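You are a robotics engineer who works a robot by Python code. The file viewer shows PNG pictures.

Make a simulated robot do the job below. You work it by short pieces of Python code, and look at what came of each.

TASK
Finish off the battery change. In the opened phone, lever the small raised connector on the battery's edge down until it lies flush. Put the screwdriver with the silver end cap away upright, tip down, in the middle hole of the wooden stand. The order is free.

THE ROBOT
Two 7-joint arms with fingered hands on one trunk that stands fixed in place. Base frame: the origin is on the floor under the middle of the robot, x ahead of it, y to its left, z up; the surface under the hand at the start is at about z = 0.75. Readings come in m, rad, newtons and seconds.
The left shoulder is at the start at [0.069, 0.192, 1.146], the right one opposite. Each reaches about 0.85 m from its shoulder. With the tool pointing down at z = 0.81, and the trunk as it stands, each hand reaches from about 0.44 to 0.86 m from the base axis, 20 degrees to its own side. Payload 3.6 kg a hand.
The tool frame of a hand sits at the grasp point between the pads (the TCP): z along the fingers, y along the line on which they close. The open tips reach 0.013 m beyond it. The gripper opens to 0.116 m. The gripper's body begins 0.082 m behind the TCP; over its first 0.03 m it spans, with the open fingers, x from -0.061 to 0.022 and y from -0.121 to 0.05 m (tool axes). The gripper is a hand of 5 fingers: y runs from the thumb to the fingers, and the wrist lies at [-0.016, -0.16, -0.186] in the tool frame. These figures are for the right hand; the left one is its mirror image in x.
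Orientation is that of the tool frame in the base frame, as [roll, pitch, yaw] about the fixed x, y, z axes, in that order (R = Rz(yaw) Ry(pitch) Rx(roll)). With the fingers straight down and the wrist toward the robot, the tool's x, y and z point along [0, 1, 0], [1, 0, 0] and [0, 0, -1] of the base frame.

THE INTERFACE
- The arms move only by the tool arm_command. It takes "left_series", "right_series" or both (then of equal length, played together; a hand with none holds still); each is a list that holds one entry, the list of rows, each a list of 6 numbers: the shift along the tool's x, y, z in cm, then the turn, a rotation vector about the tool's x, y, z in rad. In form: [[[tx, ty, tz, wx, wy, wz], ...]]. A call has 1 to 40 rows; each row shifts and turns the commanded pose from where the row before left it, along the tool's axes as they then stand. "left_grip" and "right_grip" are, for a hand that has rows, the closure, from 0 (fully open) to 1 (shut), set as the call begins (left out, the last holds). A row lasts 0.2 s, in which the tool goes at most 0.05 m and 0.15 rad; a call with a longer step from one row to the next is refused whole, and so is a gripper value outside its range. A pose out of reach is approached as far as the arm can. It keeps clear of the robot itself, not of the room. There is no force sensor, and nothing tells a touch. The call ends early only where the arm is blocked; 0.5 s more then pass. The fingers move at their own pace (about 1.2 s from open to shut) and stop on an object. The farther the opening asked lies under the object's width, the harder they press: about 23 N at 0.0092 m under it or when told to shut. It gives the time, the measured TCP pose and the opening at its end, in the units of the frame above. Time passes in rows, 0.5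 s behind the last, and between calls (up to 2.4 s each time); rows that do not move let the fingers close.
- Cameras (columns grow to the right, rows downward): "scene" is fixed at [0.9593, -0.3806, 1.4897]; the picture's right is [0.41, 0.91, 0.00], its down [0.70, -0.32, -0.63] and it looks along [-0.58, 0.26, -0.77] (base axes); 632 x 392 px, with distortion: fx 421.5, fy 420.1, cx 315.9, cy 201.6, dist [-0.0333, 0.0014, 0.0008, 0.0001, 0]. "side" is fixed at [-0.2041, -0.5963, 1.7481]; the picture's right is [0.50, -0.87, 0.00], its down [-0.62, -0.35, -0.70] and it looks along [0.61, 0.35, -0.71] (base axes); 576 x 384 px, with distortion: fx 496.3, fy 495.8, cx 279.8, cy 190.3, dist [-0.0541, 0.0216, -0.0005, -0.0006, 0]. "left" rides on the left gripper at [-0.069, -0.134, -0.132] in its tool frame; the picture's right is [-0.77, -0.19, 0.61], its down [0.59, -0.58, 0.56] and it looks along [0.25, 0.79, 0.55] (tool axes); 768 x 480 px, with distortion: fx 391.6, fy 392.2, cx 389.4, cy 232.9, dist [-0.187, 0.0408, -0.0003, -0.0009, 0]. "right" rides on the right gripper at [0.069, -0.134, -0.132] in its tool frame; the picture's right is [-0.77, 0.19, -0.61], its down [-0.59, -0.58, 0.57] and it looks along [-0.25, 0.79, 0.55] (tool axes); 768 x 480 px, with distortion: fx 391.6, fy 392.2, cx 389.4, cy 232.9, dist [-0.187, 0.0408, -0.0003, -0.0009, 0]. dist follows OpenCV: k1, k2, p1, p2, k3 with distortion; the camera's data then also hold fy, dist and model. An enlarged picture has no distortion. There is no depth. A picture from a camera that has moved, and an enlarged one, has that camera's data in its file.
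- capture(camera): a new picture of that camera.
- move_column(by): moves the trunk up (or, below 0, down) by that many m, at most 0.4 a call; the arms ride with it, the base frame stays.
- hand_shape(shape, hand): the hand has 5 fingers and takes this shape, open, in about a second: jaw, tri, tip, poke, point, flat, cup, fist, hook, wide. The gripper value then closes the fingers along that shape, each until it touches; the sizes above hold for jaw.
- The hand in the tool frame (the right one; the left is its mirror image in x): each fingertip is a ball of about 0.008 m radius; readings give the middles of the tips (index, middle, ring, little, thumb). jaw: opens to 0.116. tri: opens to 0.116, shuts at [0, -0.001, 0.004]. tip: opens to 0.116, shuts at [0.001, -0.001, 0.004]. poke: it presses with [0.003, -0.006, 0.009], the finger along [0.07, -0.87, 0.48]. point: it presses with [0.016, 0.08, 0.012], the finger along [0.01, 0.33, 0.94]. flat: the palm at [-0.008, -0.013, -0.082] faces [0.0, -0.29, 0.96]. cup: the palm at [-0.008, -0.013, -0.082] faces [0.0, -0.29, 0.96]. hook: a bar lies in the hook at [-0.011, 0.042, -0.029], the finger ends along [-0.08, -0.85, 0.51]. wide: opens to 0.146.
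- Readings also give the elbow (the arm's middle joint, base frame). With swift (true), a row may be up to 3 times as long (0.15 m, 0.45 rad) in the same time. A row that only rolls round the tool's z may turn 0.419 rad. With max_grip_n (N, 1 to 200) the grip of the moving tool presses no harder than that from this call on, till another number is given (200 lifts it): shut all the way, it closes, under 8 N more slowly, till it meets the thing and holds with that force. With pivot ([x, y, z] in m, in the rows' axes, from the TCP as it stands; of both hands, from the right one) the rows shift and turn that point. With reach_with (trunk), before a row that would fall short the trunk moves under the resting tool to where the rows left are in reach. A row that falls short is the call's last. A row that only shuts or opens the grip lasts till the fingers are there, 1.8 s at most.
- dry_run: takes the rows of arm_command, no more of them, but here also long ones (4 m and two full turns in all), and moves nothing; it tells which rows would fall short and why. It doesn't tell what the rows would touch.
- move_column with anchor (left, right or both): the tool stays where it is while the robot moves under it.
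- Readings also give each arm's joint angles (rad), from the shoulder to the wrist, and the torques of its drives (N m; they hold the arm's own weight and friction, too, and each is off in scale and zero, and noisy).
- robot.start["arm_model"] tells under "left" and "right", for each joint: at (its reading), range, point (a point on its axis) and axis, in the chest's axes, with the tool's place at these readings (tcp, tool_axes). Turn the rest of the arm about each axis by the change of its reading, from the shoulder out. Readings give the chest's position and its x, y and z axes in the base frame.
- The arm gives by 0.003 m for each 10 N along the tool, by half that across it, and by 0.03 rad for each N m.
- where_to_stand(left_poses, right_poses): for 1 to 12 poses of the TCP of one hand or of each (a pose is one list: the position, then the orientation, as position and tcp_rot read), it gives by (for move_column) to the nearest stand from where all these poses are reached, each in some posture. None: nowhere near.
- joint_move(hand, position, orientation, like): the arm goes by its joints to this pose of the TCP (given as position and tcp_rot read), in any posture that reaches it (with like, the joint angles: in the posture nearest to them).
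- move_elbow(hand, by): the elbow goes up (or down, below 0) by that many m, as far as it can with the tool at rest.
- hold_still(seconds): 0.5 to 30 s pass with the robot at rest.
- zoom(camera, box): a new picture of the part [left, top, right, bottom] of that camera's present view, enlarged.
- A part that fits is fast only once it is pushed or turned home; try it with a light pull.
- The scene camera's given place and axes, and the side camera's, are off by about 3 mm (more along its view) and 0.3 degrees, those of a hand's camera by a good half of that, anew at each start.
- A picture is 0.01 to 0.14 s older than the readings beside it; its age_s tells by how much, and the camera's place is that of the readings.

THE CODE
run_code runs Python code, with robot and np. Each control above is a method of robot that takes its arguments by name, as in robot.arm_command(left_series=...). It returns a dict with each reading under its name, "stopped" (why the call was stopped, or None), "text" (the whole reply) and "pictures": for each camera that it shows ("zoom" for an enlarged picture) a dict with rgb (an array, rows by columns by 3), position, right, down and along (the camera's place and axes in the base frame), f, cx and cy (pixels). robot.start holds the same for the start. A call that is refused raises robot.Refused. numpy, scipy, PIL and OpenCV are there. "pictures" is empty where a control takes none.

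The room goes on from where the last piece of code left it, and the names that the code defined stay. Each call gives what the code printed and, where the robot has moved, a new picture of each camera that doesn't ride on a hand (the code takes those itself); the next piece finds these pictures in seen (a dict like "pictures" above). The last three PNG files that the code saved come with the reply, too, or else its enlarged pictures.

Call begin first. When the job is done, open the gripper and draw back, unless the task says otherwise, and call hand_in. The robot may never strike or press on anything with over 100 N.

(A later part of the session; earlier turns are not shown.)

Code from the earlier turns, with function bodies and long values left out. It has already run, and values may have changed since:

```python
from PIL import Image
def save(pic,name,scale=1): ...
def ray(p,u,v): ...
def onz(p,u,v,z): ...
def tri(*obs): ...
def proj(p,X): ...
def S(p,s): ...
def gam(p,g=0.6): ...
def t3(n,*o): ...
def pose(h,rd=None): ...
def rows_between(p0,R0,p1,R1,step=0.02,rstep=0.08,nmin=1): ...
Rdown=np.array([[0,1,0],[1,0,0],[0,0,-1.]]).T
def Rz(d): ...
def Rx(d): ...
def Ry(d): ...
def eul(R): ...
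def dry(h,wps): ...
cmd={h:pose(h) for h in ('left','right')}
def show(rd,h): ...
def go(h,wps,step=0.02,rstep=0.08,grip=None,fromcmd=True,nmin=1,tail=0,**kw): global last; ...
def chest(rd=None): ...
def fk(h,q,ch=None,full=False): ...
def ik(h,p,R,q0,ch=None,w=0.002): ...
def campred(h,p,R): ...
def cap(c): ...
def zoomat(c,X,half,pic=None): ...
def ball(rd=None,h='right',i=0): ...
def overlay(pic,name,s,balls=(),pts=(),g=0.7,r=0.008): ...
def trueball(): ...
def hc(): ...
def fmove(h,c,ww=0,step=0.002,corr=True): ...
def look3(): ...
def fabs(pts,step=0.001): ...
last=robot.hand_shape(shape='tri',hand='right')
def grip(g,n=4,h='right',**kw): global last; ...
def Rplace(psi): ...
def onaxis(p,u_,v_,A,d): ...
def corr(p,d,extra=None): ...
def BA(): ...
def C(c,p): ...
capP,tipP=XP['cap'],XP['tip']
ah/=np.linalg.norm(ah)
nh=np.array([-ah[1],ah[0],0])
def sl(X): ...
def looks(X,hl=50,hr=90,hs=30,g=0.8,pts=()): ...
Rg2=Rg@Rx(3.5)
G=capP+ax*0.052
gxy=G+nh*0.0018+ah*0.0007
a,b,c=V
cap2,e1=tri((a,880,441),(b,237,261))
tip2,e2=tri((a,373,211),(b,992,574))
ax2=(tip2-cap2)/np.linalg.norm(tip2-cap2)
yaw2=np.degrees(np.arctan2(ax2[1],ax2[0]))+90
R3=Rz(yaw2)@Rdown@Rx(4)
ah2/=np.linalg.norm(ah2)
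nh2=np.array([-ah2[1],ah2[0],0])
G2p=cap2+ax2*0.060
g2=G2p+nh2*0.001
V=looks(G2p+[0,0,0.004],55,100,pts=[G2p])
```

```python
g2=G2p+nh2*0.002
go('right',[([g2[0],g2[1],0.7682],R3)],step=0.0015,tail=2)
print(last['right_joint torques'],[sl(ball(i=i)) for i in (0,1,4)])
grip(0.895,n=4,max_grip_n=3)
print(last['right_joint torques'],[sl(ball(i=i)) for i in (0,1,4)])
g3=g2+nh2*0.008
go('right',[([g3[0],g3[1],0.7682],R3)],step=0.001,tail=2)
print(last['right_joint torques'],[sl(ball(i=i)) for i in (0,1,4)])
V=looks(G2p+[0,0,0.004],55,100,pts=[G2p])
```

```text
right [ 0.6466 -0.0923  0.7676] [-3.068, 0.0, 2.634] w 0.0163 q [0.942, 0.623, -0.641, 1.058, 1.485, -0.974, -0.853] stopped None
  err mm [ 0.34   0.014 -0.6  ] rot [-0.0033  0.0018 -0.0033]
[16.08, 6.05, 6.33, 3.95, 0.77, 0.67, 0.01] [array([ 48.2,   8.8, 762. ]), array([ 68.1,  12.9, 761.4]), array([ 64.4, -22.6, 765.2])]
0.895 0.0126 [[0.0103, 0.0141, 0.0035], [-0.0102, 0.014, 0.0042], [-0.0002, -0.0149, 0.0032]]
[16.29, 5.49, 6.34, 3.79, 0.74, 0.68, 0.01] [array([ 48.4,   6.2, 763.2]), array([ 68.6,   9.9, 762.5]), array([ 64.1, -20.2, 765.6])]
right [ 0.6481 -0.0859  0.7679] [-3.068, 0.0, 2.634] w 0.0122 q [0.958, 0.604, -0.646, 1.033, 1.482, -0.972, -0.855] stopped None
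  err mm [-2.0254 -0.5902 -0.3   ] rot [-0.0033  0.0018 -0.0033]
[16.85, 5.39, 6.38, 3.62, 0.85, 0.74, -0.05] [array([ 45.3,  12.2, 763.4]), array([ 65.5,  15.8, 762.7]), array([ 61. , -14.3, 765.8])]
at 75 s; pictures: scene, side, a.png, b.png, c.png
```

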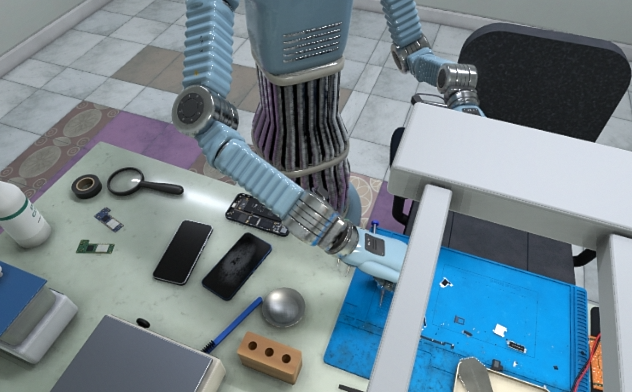

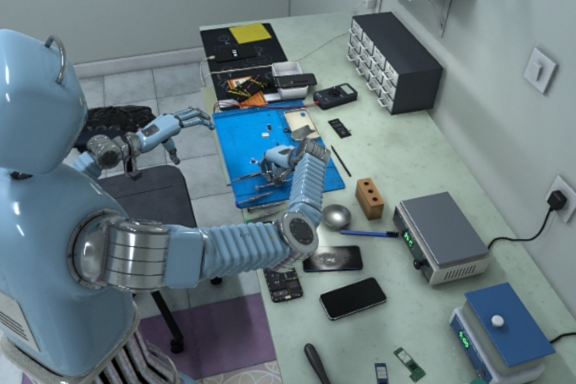

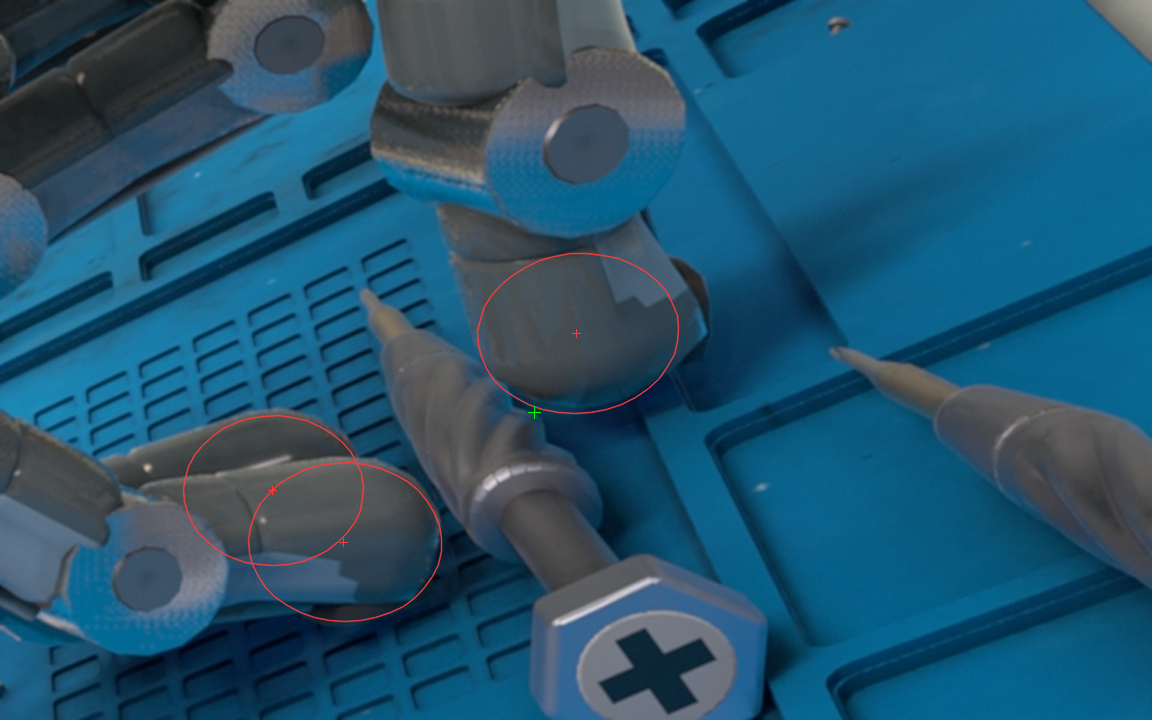

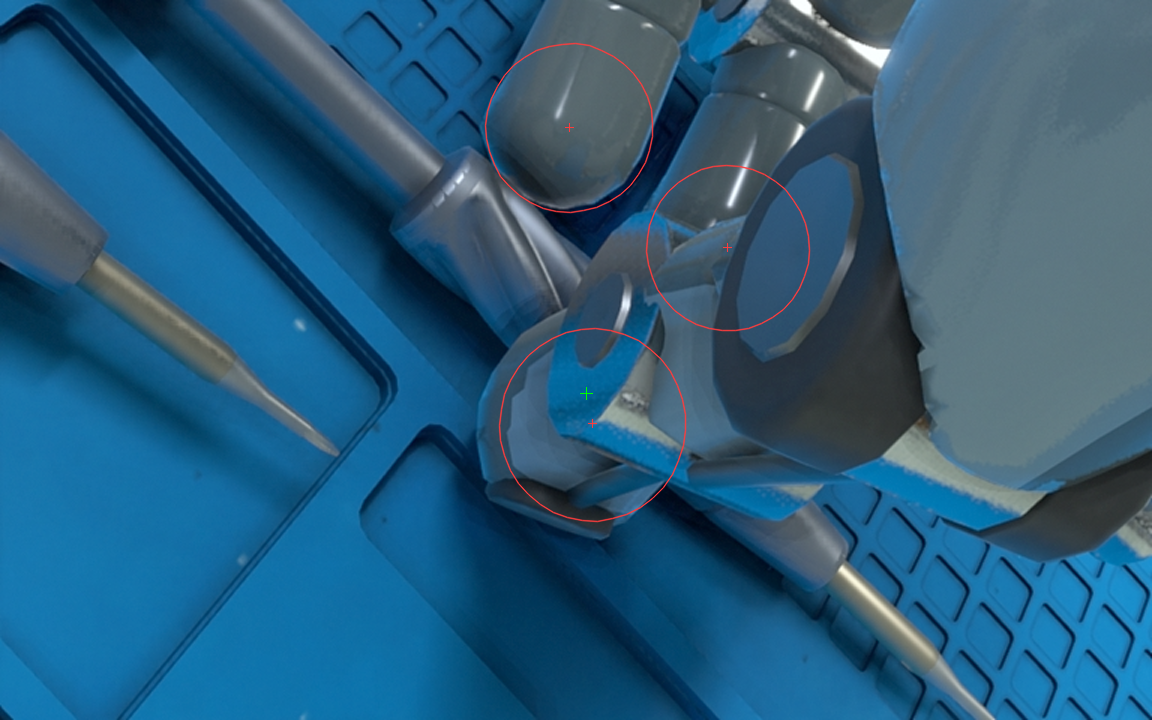

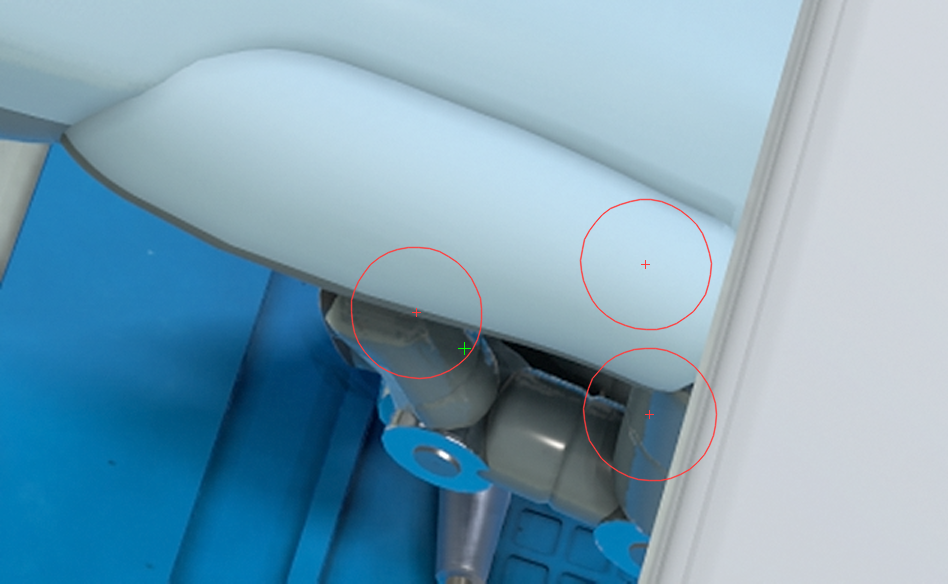

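```python
def SL(s_,l_,z_): 
    X=capP+ah*s_/1000+nh*l_/1000; return np.array([X[0],X[1],z_])
print(sl(cmd['right'][0]))
R4=Rz(50.2)@Rdown@Rx(3)
go('right',[(SL(55,7,0.7682),R4)],step=0.001,rstep=0.025)
R5=Rz(50.2)@Rdown@Rx(0.5)
go('right',[(SL(54,13,0.7680),R5)],step=0.001,tail=2)
print(last['right_joint torques'],[sl(ball(i=i)) for i in (0,1,4)])
V=looks(SL(52,12,0.764),60,110,pts=[SL(52,12,0.76)])
```

```text
[ 59.2   2.3 768.2]
right [ 0.6494 -0.0798  0.7677] [-3.085, 0.0, 2.449] w 0.0122 q [0.899, 0.649, -0.691, 1.213, 1.302, -0.836, -0.503] stopped None
  err mm [-0.5594 -0.7805 -0.5   ] rot [-0.0033  0.0027  0.002 ]
right [ 0.6519 -0.0742  0.7684] [-3.126, 0.002, 2.45] w 0.0122 q [0.883, 0.635, -0.675, 1.206, 1.319, -0.801, -0.538] stopped None
  err mm [-1.1347 -0.4286  0.4   ] rot [-0.0066  0.0028  0.003 ]
[15.53, 5.09, 6.78, 4.06, 0.51, 1.01, 0.04] [array([ 43.1,  26. , 764.7]), array([ 63.6,  25.9, 764. ]), array([ 53.7,  -3. , 765.4])]
at 79 s; pictures: scene, side, a.png, b.png, c.png
```

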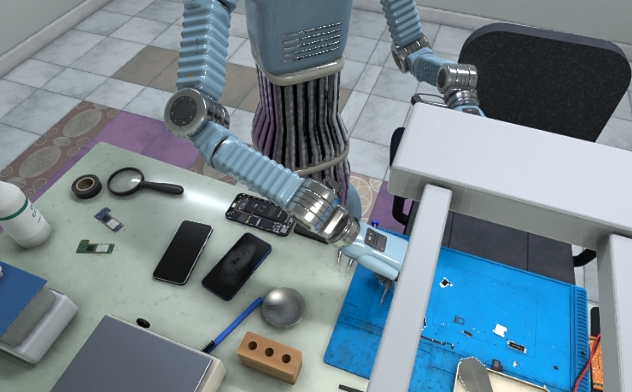

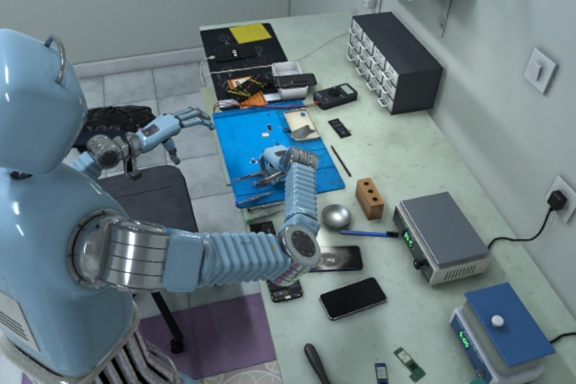

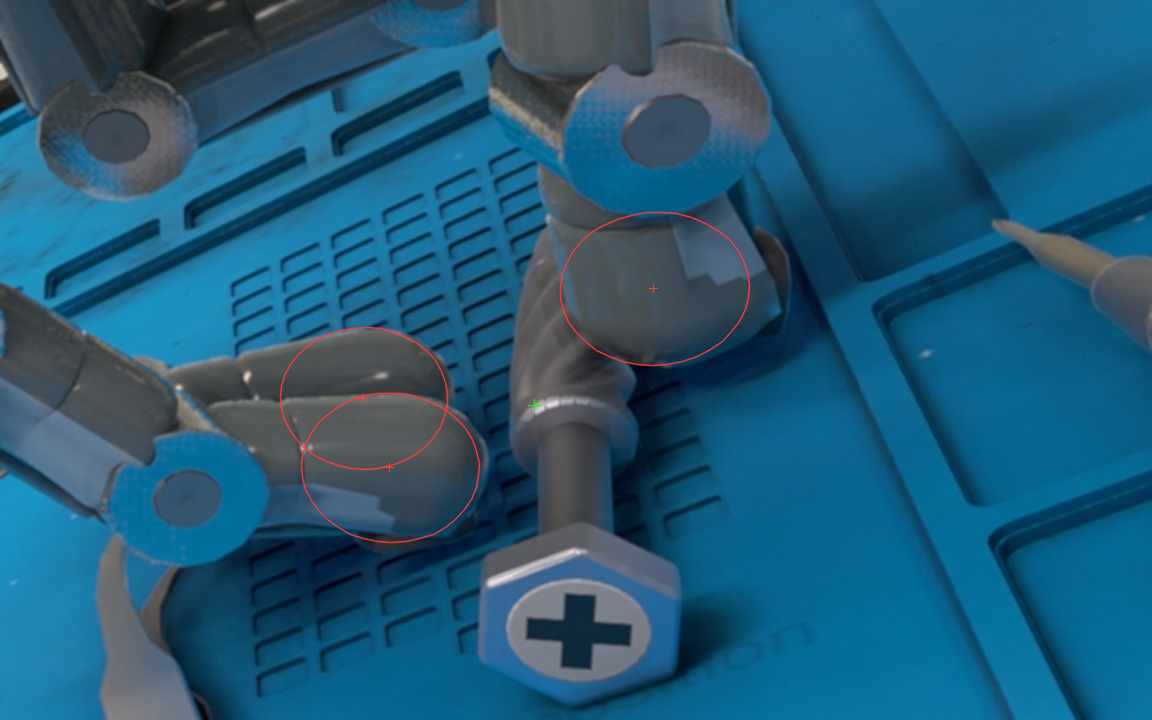

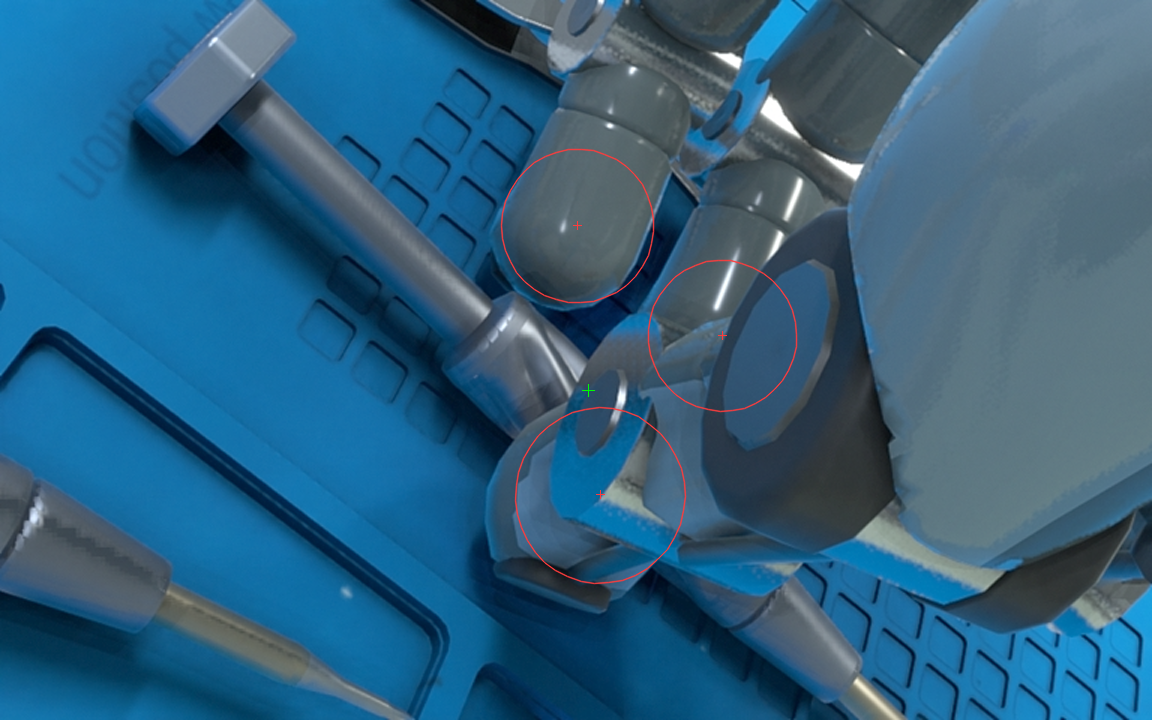

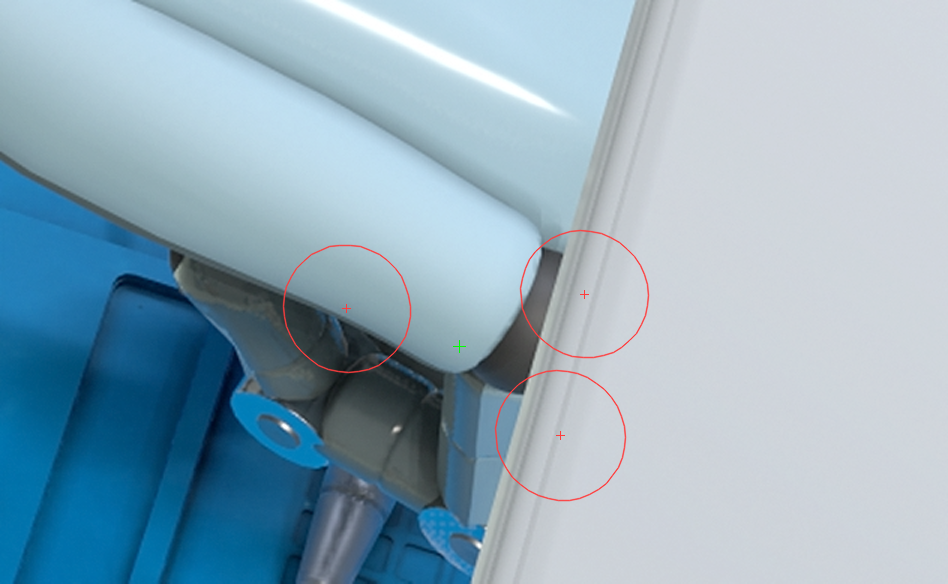

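```python
a,b,c=V
p1=onz(b,245,106,0.7613);p2=onz(b,872,692,0.7582);p3=onz(a,578,631,0.7617)
print(sl(p1),sl(p2),sl(p3))
d=p2-p1;d[2]=0;d/=np.linalg.norm(d);yaw3=np.degrees(np.arctan2(d[1],d[0]))+90;print(yaw3)
n3=np.array([-d[1],d[0],0])
G3=p1+d*(0.054-0.008);print(sl(G3))
R6=Rz(yaw3)@Rdown@Rx(-2)
g6=G3+n3*0.0015
go('right',[([g6[0],g6[1],0.7680],R6)],step=0.001,rstep=0.025,tail=1,grip=0.88)
print(last['right_joint torques'],[sl(ball(i=i)) for i in (0,1,4)])
for zz in (0.7668,0.7656,0.7646):
    go('right',[([g6[0],g6[1],zz],R6)],step=0.001,tail=2)
    print('   ',last['right_joint torques'],[sl(ball(i=i)) for i in (0,1,4)])
V=looks(SL(52,10,0.762),50,100,pts=[G3])
```

```text
[  6.9  15.8 761.3] [ 94.2   1.8 758.2] [  1.   17.2 761.7]
41.05037070593087
[ 52.4   8.5 761.3]
right [ 0.6489 -0.0759  0.7687] [3.104, 0.002, 2.293] w 0.014 q [0.798, 0.658, -0.663, 1.36, 1.073, -0.712, -0.222] stopped None
  err mm [-1.1031 -0.6769  0.7   ] rot [ 0.0003 -0.0033  0.0057]
[15.09, 5.65, 7.01, 4.13, 0.28, 1.1, -0.03] [array([ 44.8,  25.7, 765.3]), array([ 64.3,  22.7, 765.3]), array([ 49. ,  -7.2, 765.2])]
right [ 0.6486 -0.0765  0.7679] [3.104, 0.003, 2.286] w 0.014 q [0.796, 0.656, -0.663, 1.36, 1.059, -0.712, -0.206] stopped None
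  err mm [-1.4031 -1.2769  1.1   ] rot [-0.0005 -0.004  -0.0013]
    [14.45, 5.23, 6.76, 4.2, 0.22, 1.07, -0.01] [array([ 45.1,  25.1, 764.5]), array([ 64.5,  21.9, 764.5]), array([ 49.1,  -7.8, 764.4])]
right [ 0.6487 -0.0767  0.7678] [3.107, 0.002, 2.285] w 0.0134 q [0.798, 0.654, -0.665, 1.356, 1.061, -0.712, -0.208] stopped None
  err mm [-1.3031 -1.4769  2.2   ] rot [-0.0017 -0.0011 -0.0023]
    [13.29, 4.77, 5.7, 3.05, -0.08, 0.88, -0.07] [array([ 45.3,  25. , 764.3]), array([ 64.7,  21.8, 764.4]), array([ 49.7,  -7.6, 763.4])]
right [ 0.6509 -0.0752  0.7675] [3.107, 0.002, 2.285] w 0.0135 q [0.799, 0.653, -0.665, 1.354, 1.061, -0.712, -0.206] stopped None
  err mm [0.8969 0.0231 2.9   ] rot [-0.0017 -0.0011 -0.0023]
    [12.55, 4.72, 5.25, 2.6, -0.12, 0.81, -0.12] [array([ 46. ,  27.6, 764. ]), array([ 65.5,  24.4, 764.1]), array([ 50.4,  -5.1, 763.1])]
at 84 s; pictures: scene, side, a.png, b.png, c.png
```

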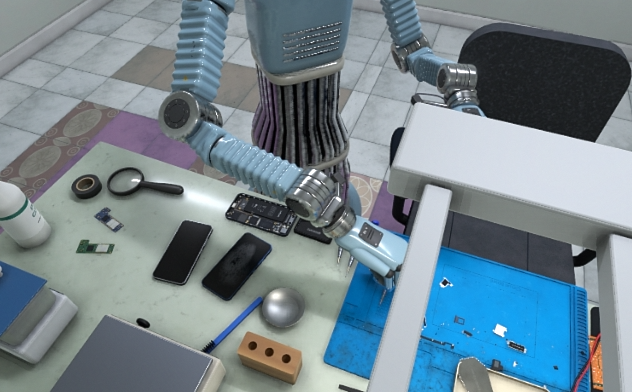

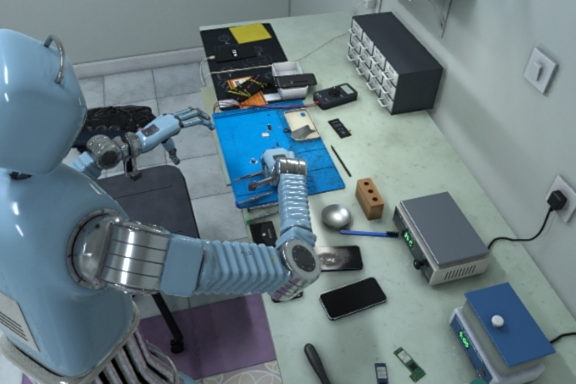

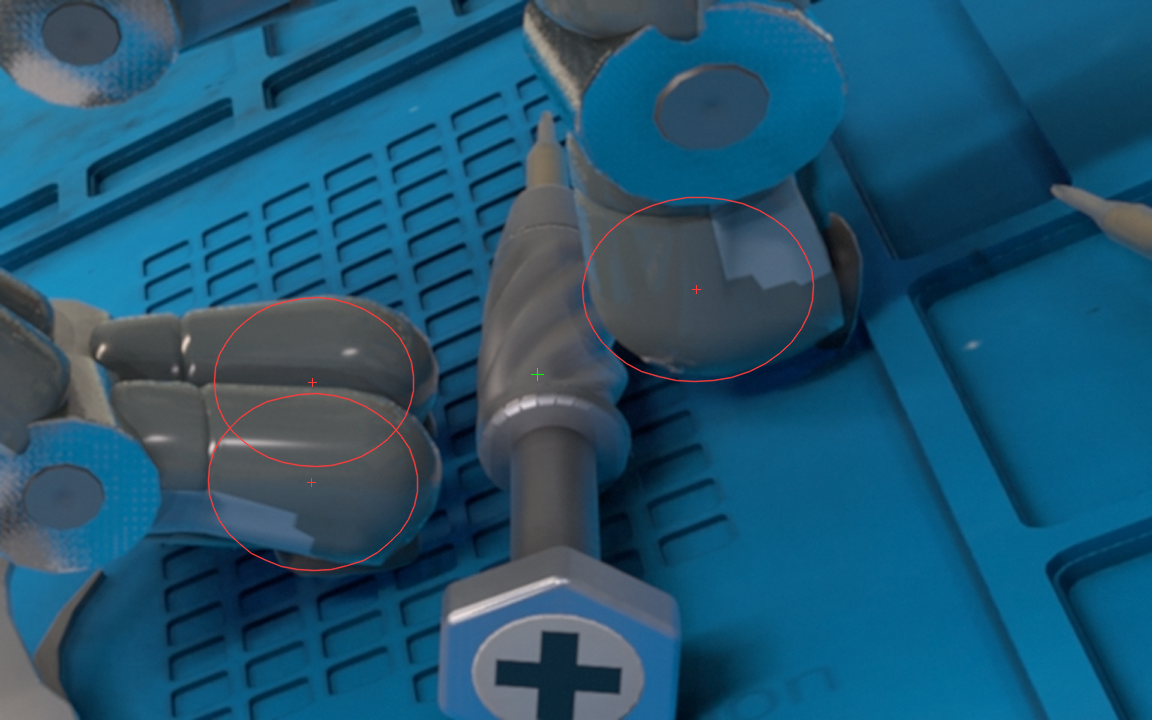

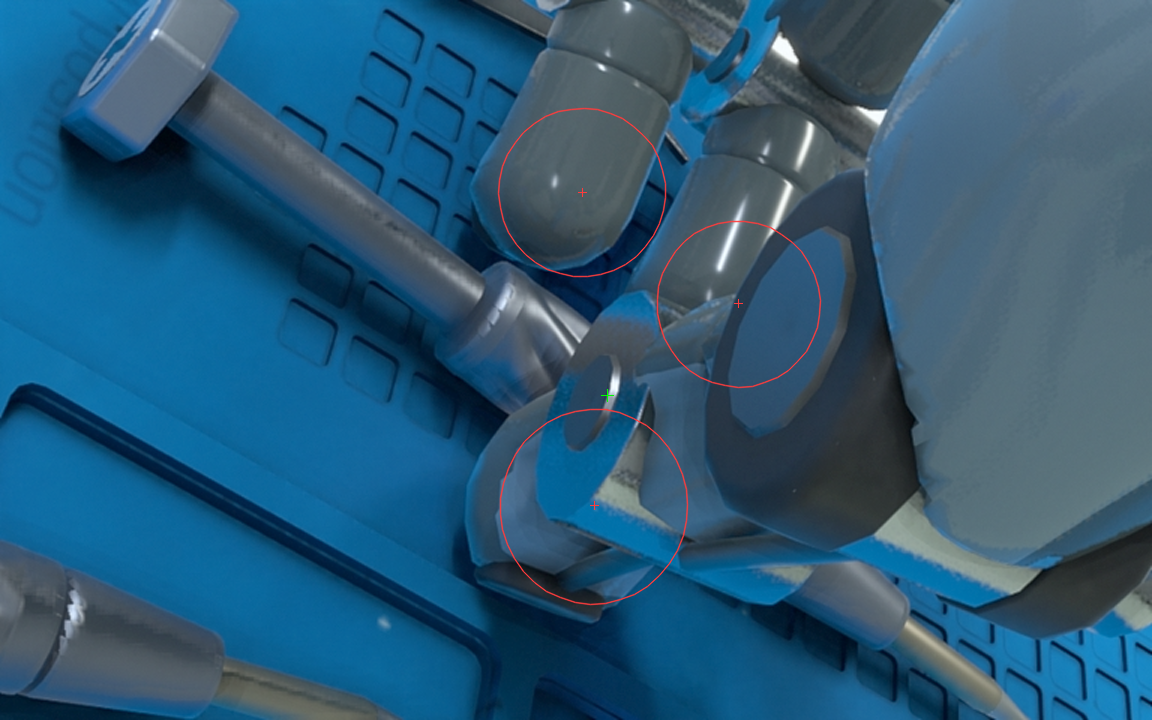

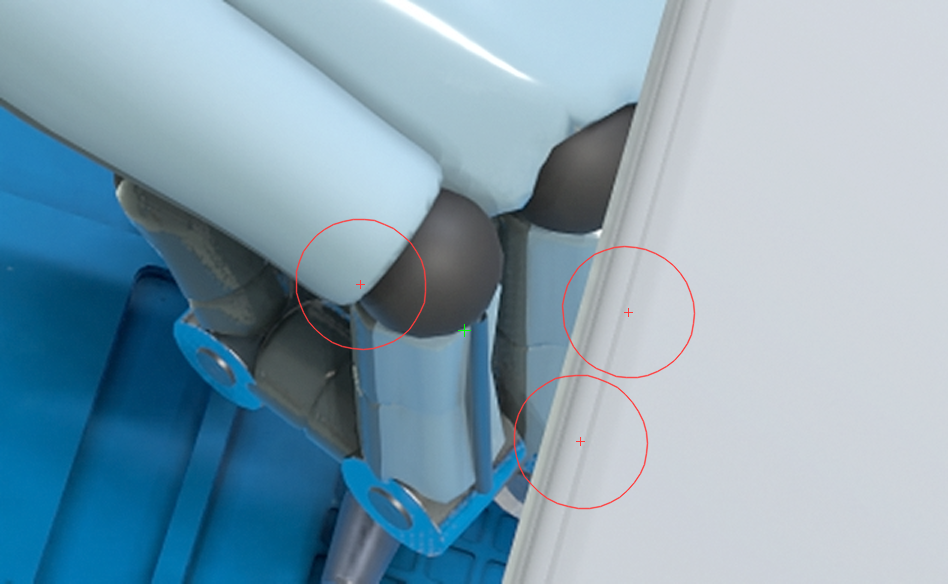

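```python
go('right',[([g6[0],g6[1],0.7678],R6)],step=0.001,tail=2,grip=0.905)
g7=g6+n3*0.0035
R7=Rz(yaw3)@Rdown@Rx(-1)
go('right',[([g7[0],g7[1],0.7674],R7)],step=0.001,tail=2)
print('   ',last['right_joint torques'],[sl(ball(i=i)) for i in (0,1,4)])
for zz in (0.7662,0.7650,0.7640):
    go('right',[([g7[0],g7[1],zz],R7)],step=0.001,tail=2)
    print('   ',last['right_joint torques'],[sl(ball(i=i)) for i in (0,1,4)])
V=looks(SL(52,16,0.762),50,100,pts=[G3])
```

```text
right [ 0.6506 -0.0764  0.7692] [3.104, 0.003, 2.285] w 0.0113 q [0.798, 0.656, -0.663, 1.36, 1.061, -0.714, -0.206] stopped None
  err mm [ 0.5969 -1.1769  1.4   ] rot [-0.0005 -0.004  -0.0023]
right [ 0.652  -0.073   0.7669] [3.126, 0.001, 2.287] w 0.0114 q [0.819, 0.644, -0.67, 1.337, 1.059, -0.733, -0.202] stopped None
  err mm [-0.6426 -0.0755 -0.5   ] rot [-0.002   0.0007 -0.0003]
    [15.27, 4.9, 6.94, 4.19, 0.21, 1.24, 0.0] [array([ 45.1,  27.8, 762.3]), array([ 64. ,  24.3, 763.4]), array([ 49.9,  -1.4, 763.3])]
right [ 0.652  -0.072   0.7661] [3.126, 0.003, 2.284] w 0.0114 q [0.817, 0.644, -0.67, 1.34, 1.056, -0.733, -0.199] stopped None
  err mm [-0.6426  0.9245 -0.1   ] rot [-0.0035 -0.0006 -0.0033]
    [14.73, 5.18, 6.88, 4.2, 0.2, 1.15, 0.0] [array([ 44.5,  28.6, 761.5]), array([ 63.4,  25.1, 762.6]), array([ 49.2,  -0.6, 762.5])]
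right [ 0.6521 -0.0721  0.7659] [3.126, 0.003, 2.284] w 0.0112 q [0.819, 0.644, -0.672, 1.337, 1.058, -0.733, -0.201] stopped None
  err mm [-0.5426  0.8245  0.9   ] rot [-0.0035 -0.0006 -0.0033]
    [14.14, 5.24, 6.12, 3.93, 0.13, 0.92, 0.01] [array([ 44.6,  28.6, 761.3]), array([ 63.5,  25.1, 762.4]), array([ 50.4,  -0.1, 761.2])]
right [ 0.6522 -0.0722  0.7658] [3.128, 0.003, 2.284] w 0.0111 q [0.819, 0.642, -0.672, 1.333, 1.059, -0.733, -0.202] stopped None
  err mm [-0.4426  0.7245  1.8   ] rot [-0.0048  0.0009 -0.0033]
    [12.93, 4.45, 5.09, 2.72, -0.07, 0.73, -0.09] [array([ 44.8,  28.6, 761.2]), array([ 63.7,  25. , 762.3]), array([ 50.5,  -0.1, 761.1])]
at 90 s; pictures: scene, side, a.png, b.png, c.png
```

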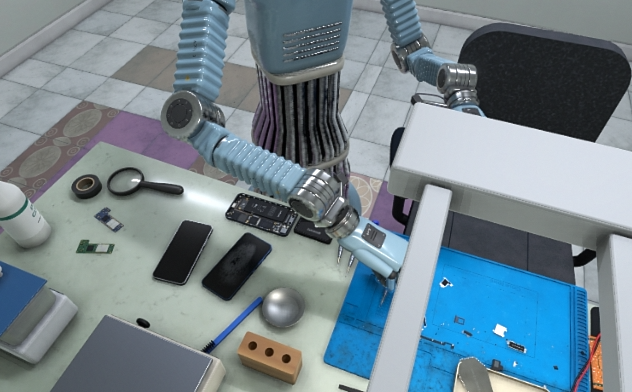

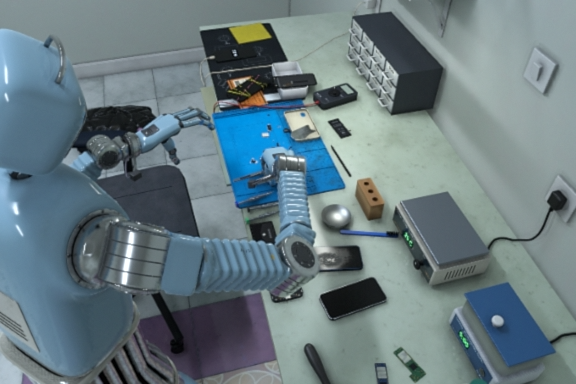

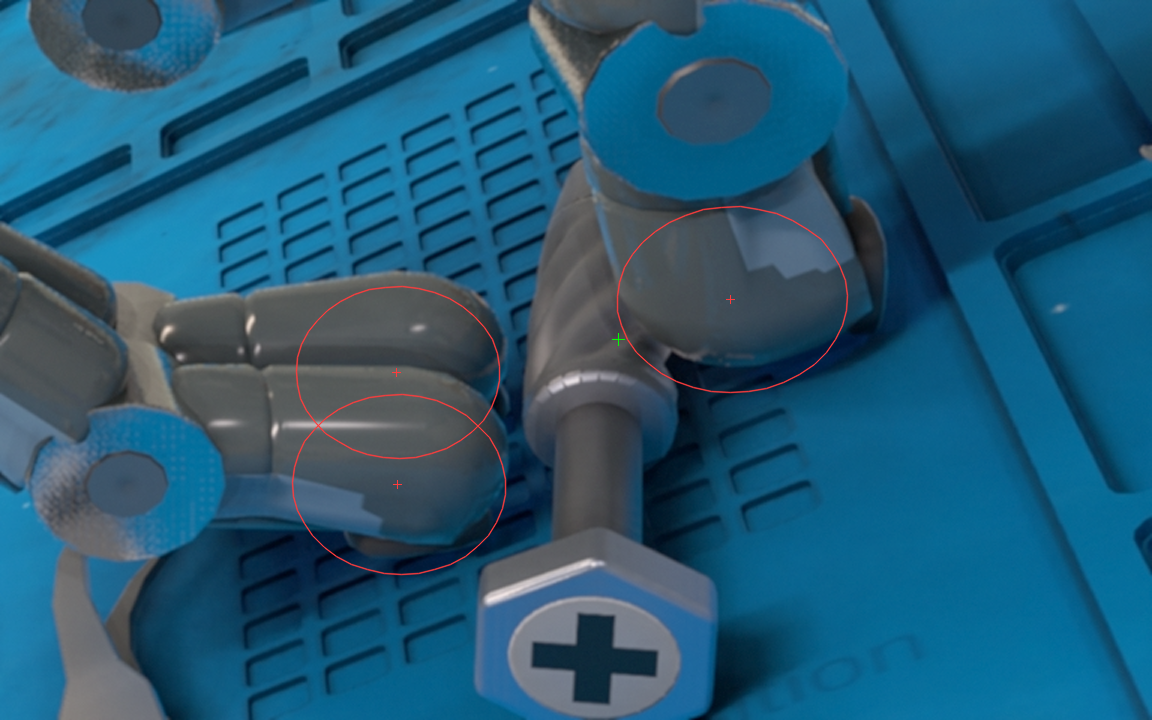

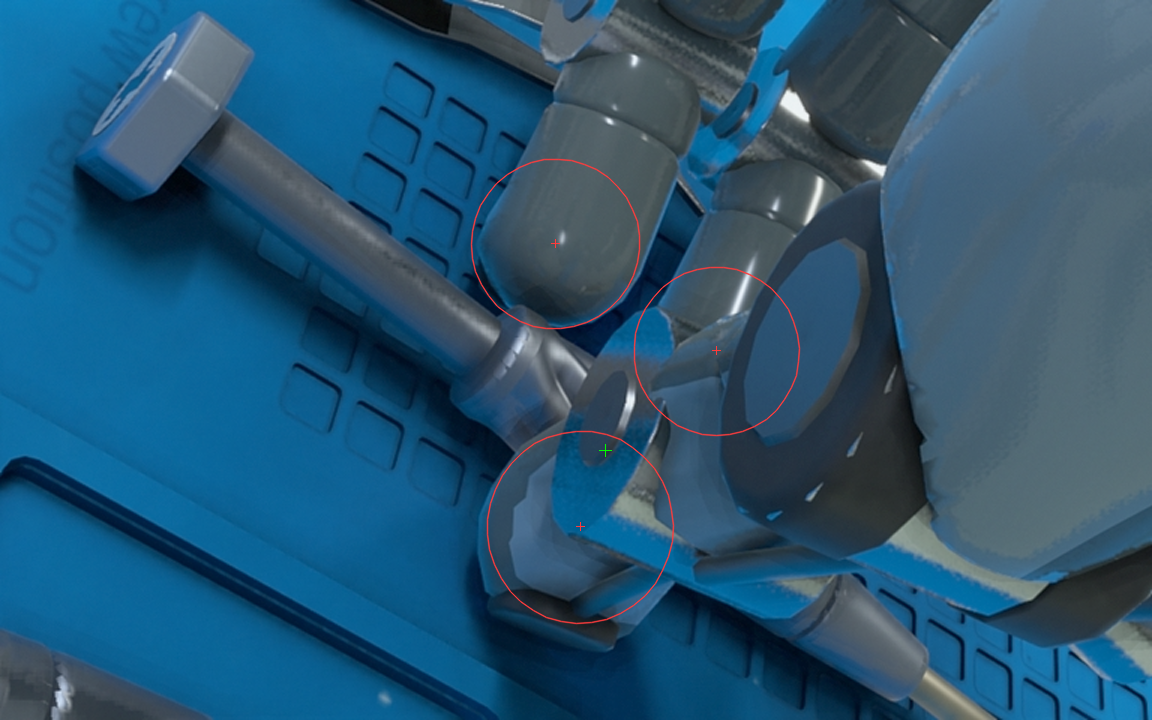

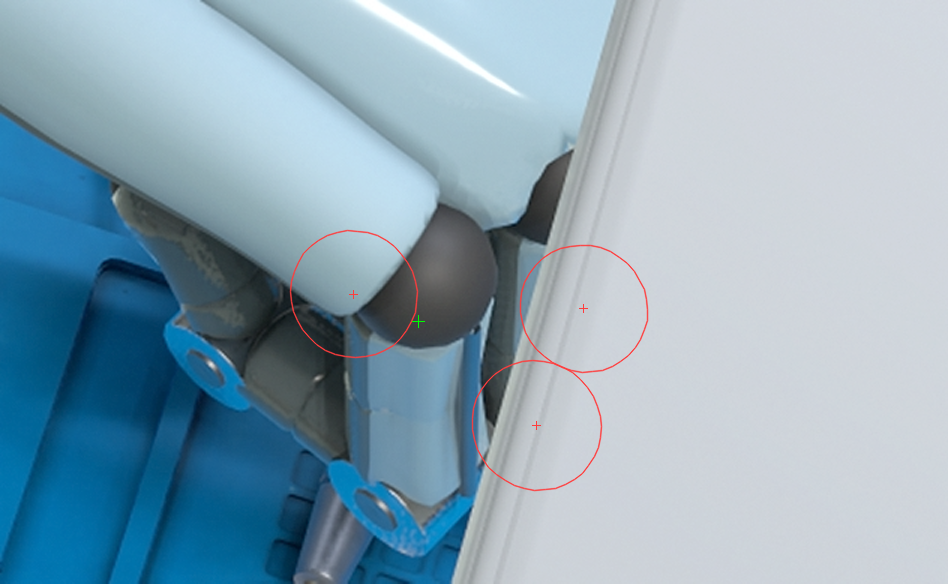

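```python
grip(1.0,n=8,max_grip_n=4)
show(last,'right');print(last['right_joint torques'],[sl(ball(i=i)) for i in (0,1,4)])
V=looks(SL(52,16,0.762),50,100,pts=[G3])
```

```text
1.0 0.0038 [[0.0096, 0.0101, 0.0052], [-0.0092, 0.01, 0.0039], [0.0002, -0.0119, 0.0044]]
right [ 0.6521 -0.0721  0.7657] [3.126, 0.003, 2.284] w 0.0038 q [0.819, 0.642, -0.672, 1.335, 1.058, -0.733, -0.202] stopped None
[12.86, 4.74, 5.45, 2.91, -0.07, 0.85, -0.09] [array([ 44.4,  25.3, 760.6]), array([ 62.9,  22.1, 762. ]), array([ 50.1,   2. , 761.1])]
at 92 s; pictures: scene, side, a.png, b.png, c.png
```

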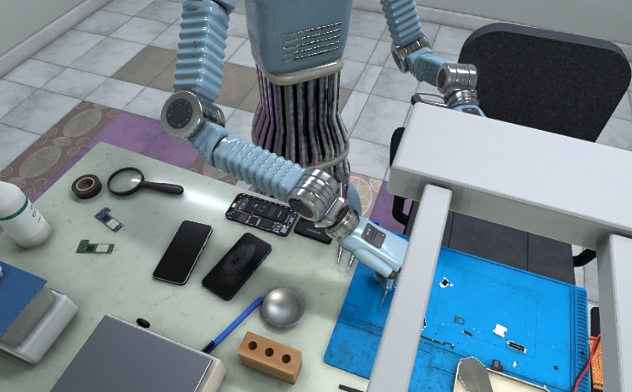

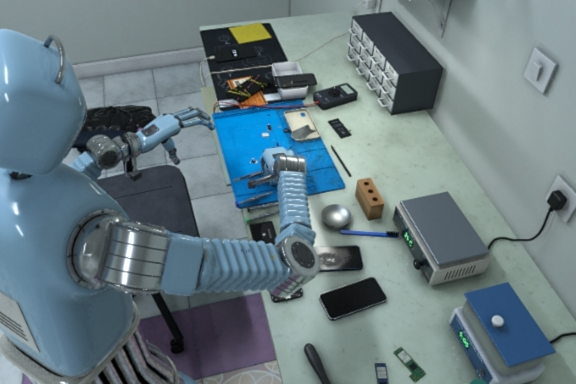

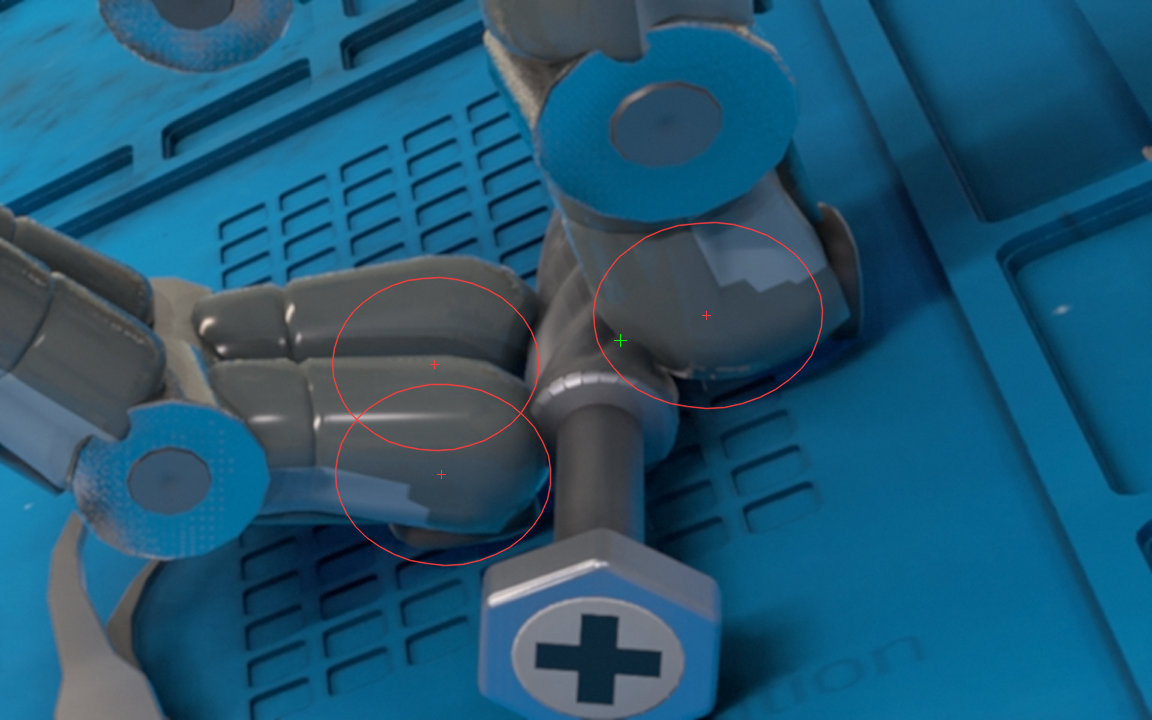

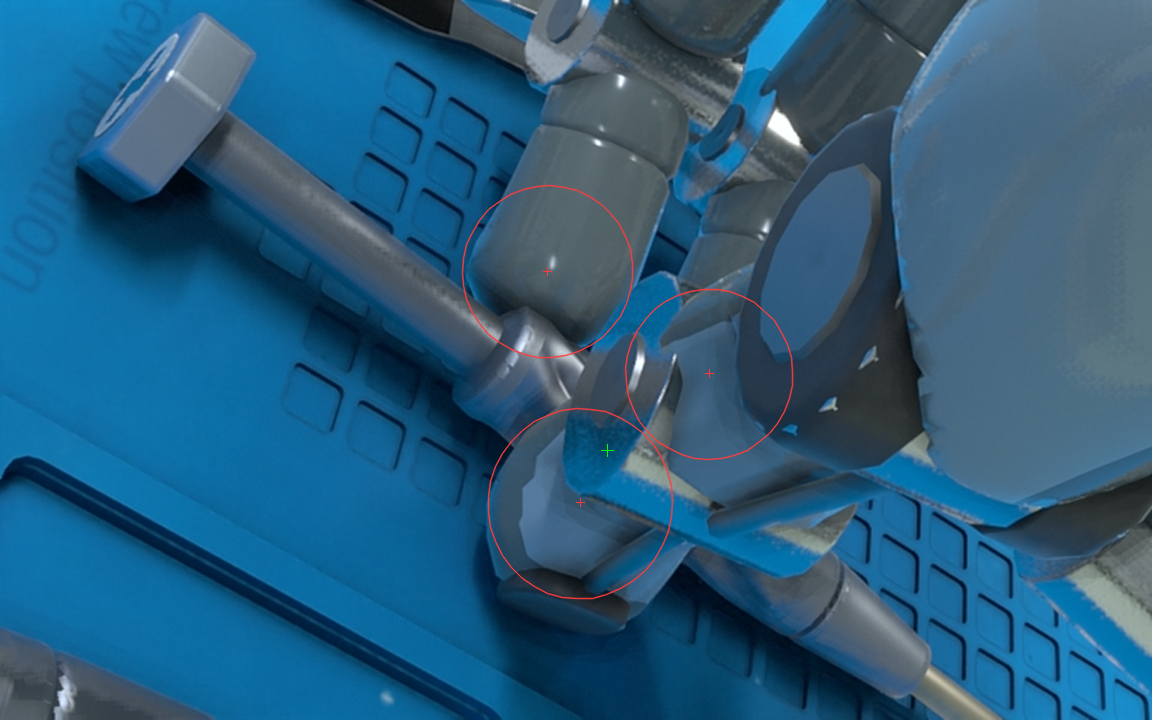

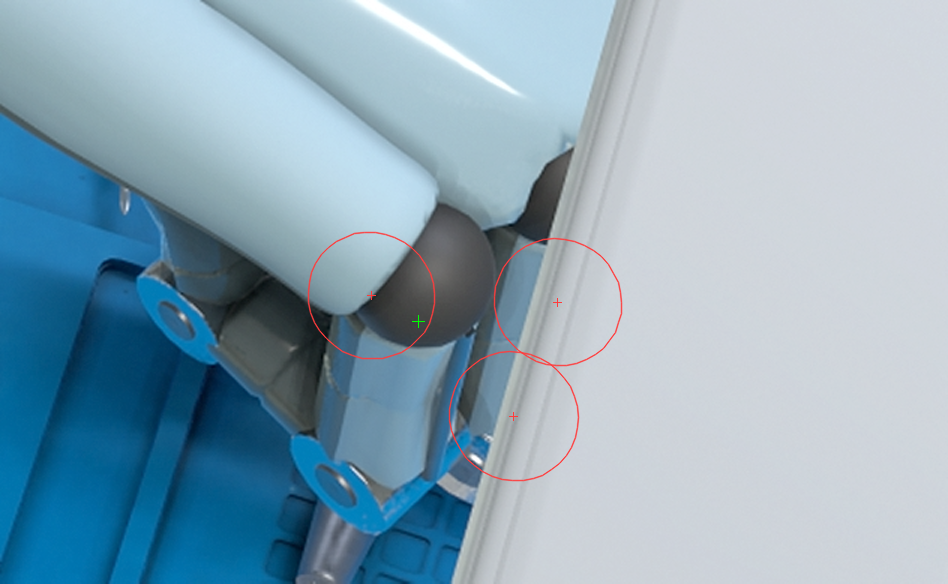

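```python
go('right',[([g7[0],g7[1],0.773],R7)],step=0.001,tail=2)
print(last['right_joint torques'],last['right_fingertips'],[sl(ball(i=i)) for i in (0,1,4)])
V=looks(SL(52,16,0.765),50,110,pts=[G3])
```

```text
right [ 0.6524 -0.0734  0.7733] [3.126, 0.003, 2.284] w 0.0042 q [0.822, 0.651, -0.667, 1.353, 1.054, -0.747, -0.188] stopped None
  err mm [-0.2426 -0.4755  0.3   ] rot [-0.0035 -0.0006 -0.0033]
[15.44, 5.64, 7.09, 4.02, 0.23, 1.22, 0.0] [[0.0096, 0.0101, 0.0052], [-0.0092, 0.01, 0.0039], [-0.0255, -0.0273, -0.0604], [-0.0369, -0.028, -0.0676], [-0.0006, -0.0121, 0.0041]] [array([ 45.5,  24.5, 768.2]), array([ 64. ,  21.3, 769.6]), array([ 51.9,   0.9, 769. ])]
at 95 s; pictures: scene, side, a.png, b.png, c.png
```

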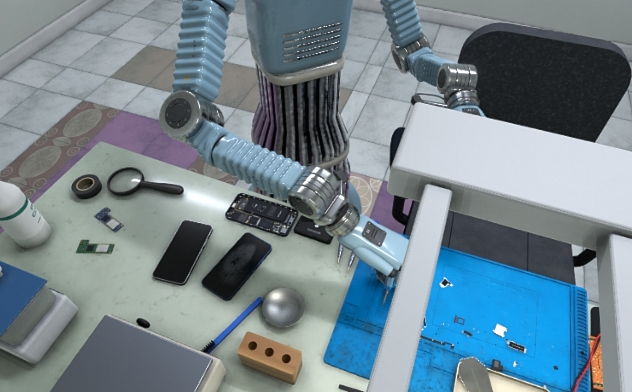

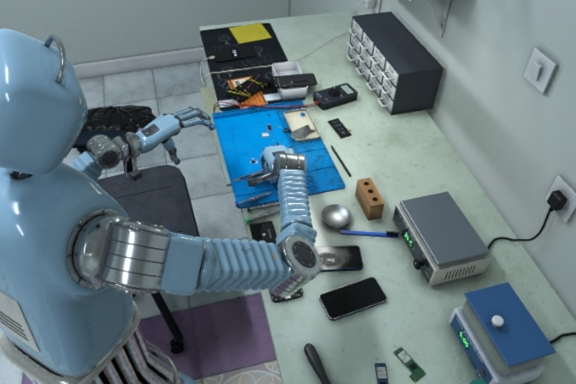

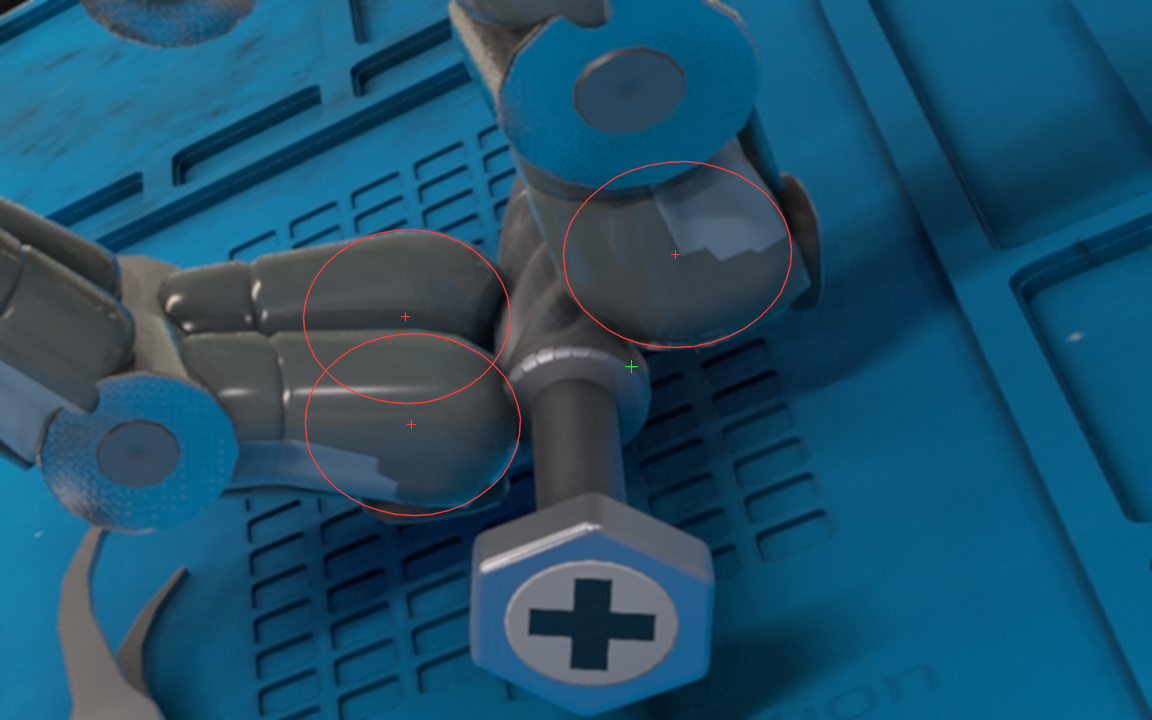

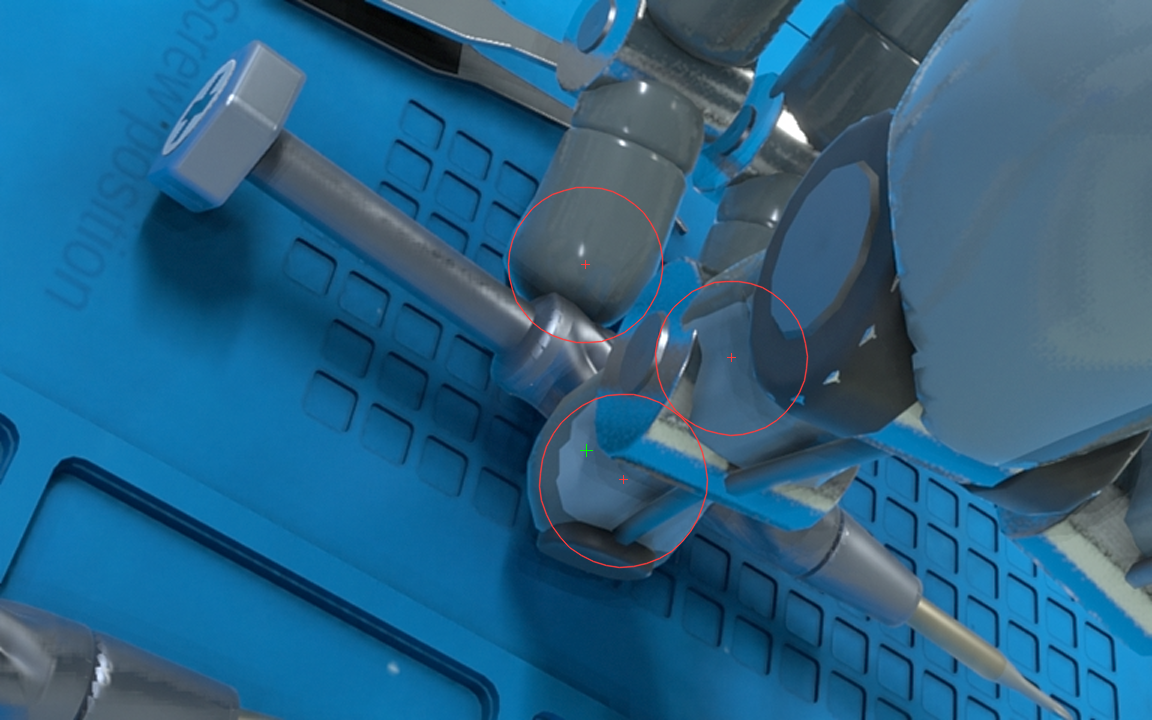

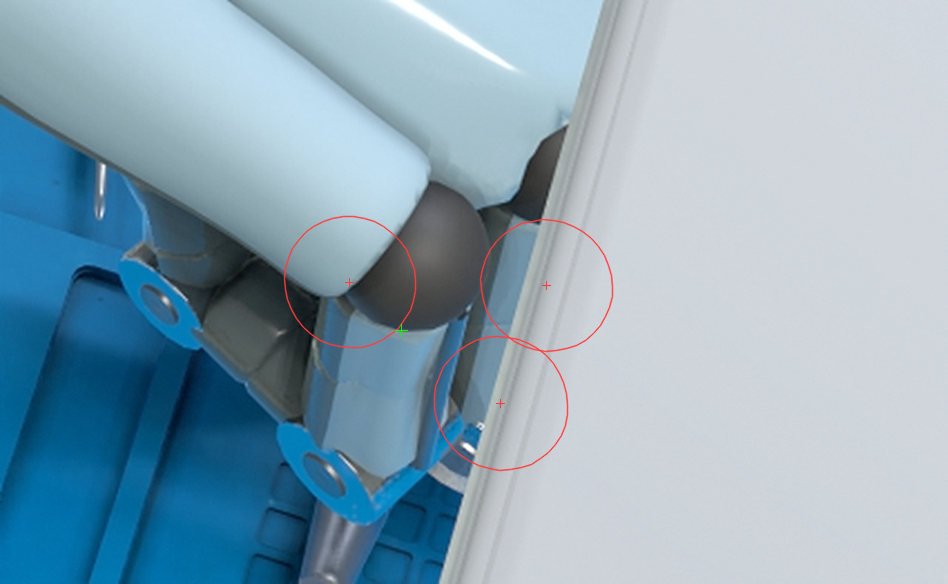

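```python
BOX=[250,230,470,400]
def rz(): return robot.zoom(camera='right',box=BOX)['pictures']['zoom']
go('right',[([g7[0],g7[1],0.778],R7)],step=0.002,tail=1)
k0=rz()
last=robot.hold_still(seconds=8)
k1=rz()
print(last['right_width'],last['right_fingertips'])
save(k1,'a.png',1.5)
df=np.abs(k0['rgb'].astype(int)-k1['rgb'].astype(int)).clip(0,60)*4
Image.fromarray(df.astype(np.uint8)).resize((1152,720)).save('b.png')
```

```text
right [ 0.6517 -0.074   0.778 ] [3.126, 0.003, 2.284] w 0.004 q [0.824, 0.656, -0.663, 1.365, 1.051, -0.756, -0.178] stopped None
  err mm [-0.9426 -1.0755  0.    ] rot [-0.0035 -0.0006 -0.0033]
0.0 [[0.0107, 0.0034, 0.0048], [-0.0099, 0.0036, 0.0055], [-0.0264, -0.0269, -0.0605], [-0.0369, -0.028, -0.0676], [0.0008, -0.0049, 0.0017]]
at 103 s; pictures: scene, side, a.png, b.png
```

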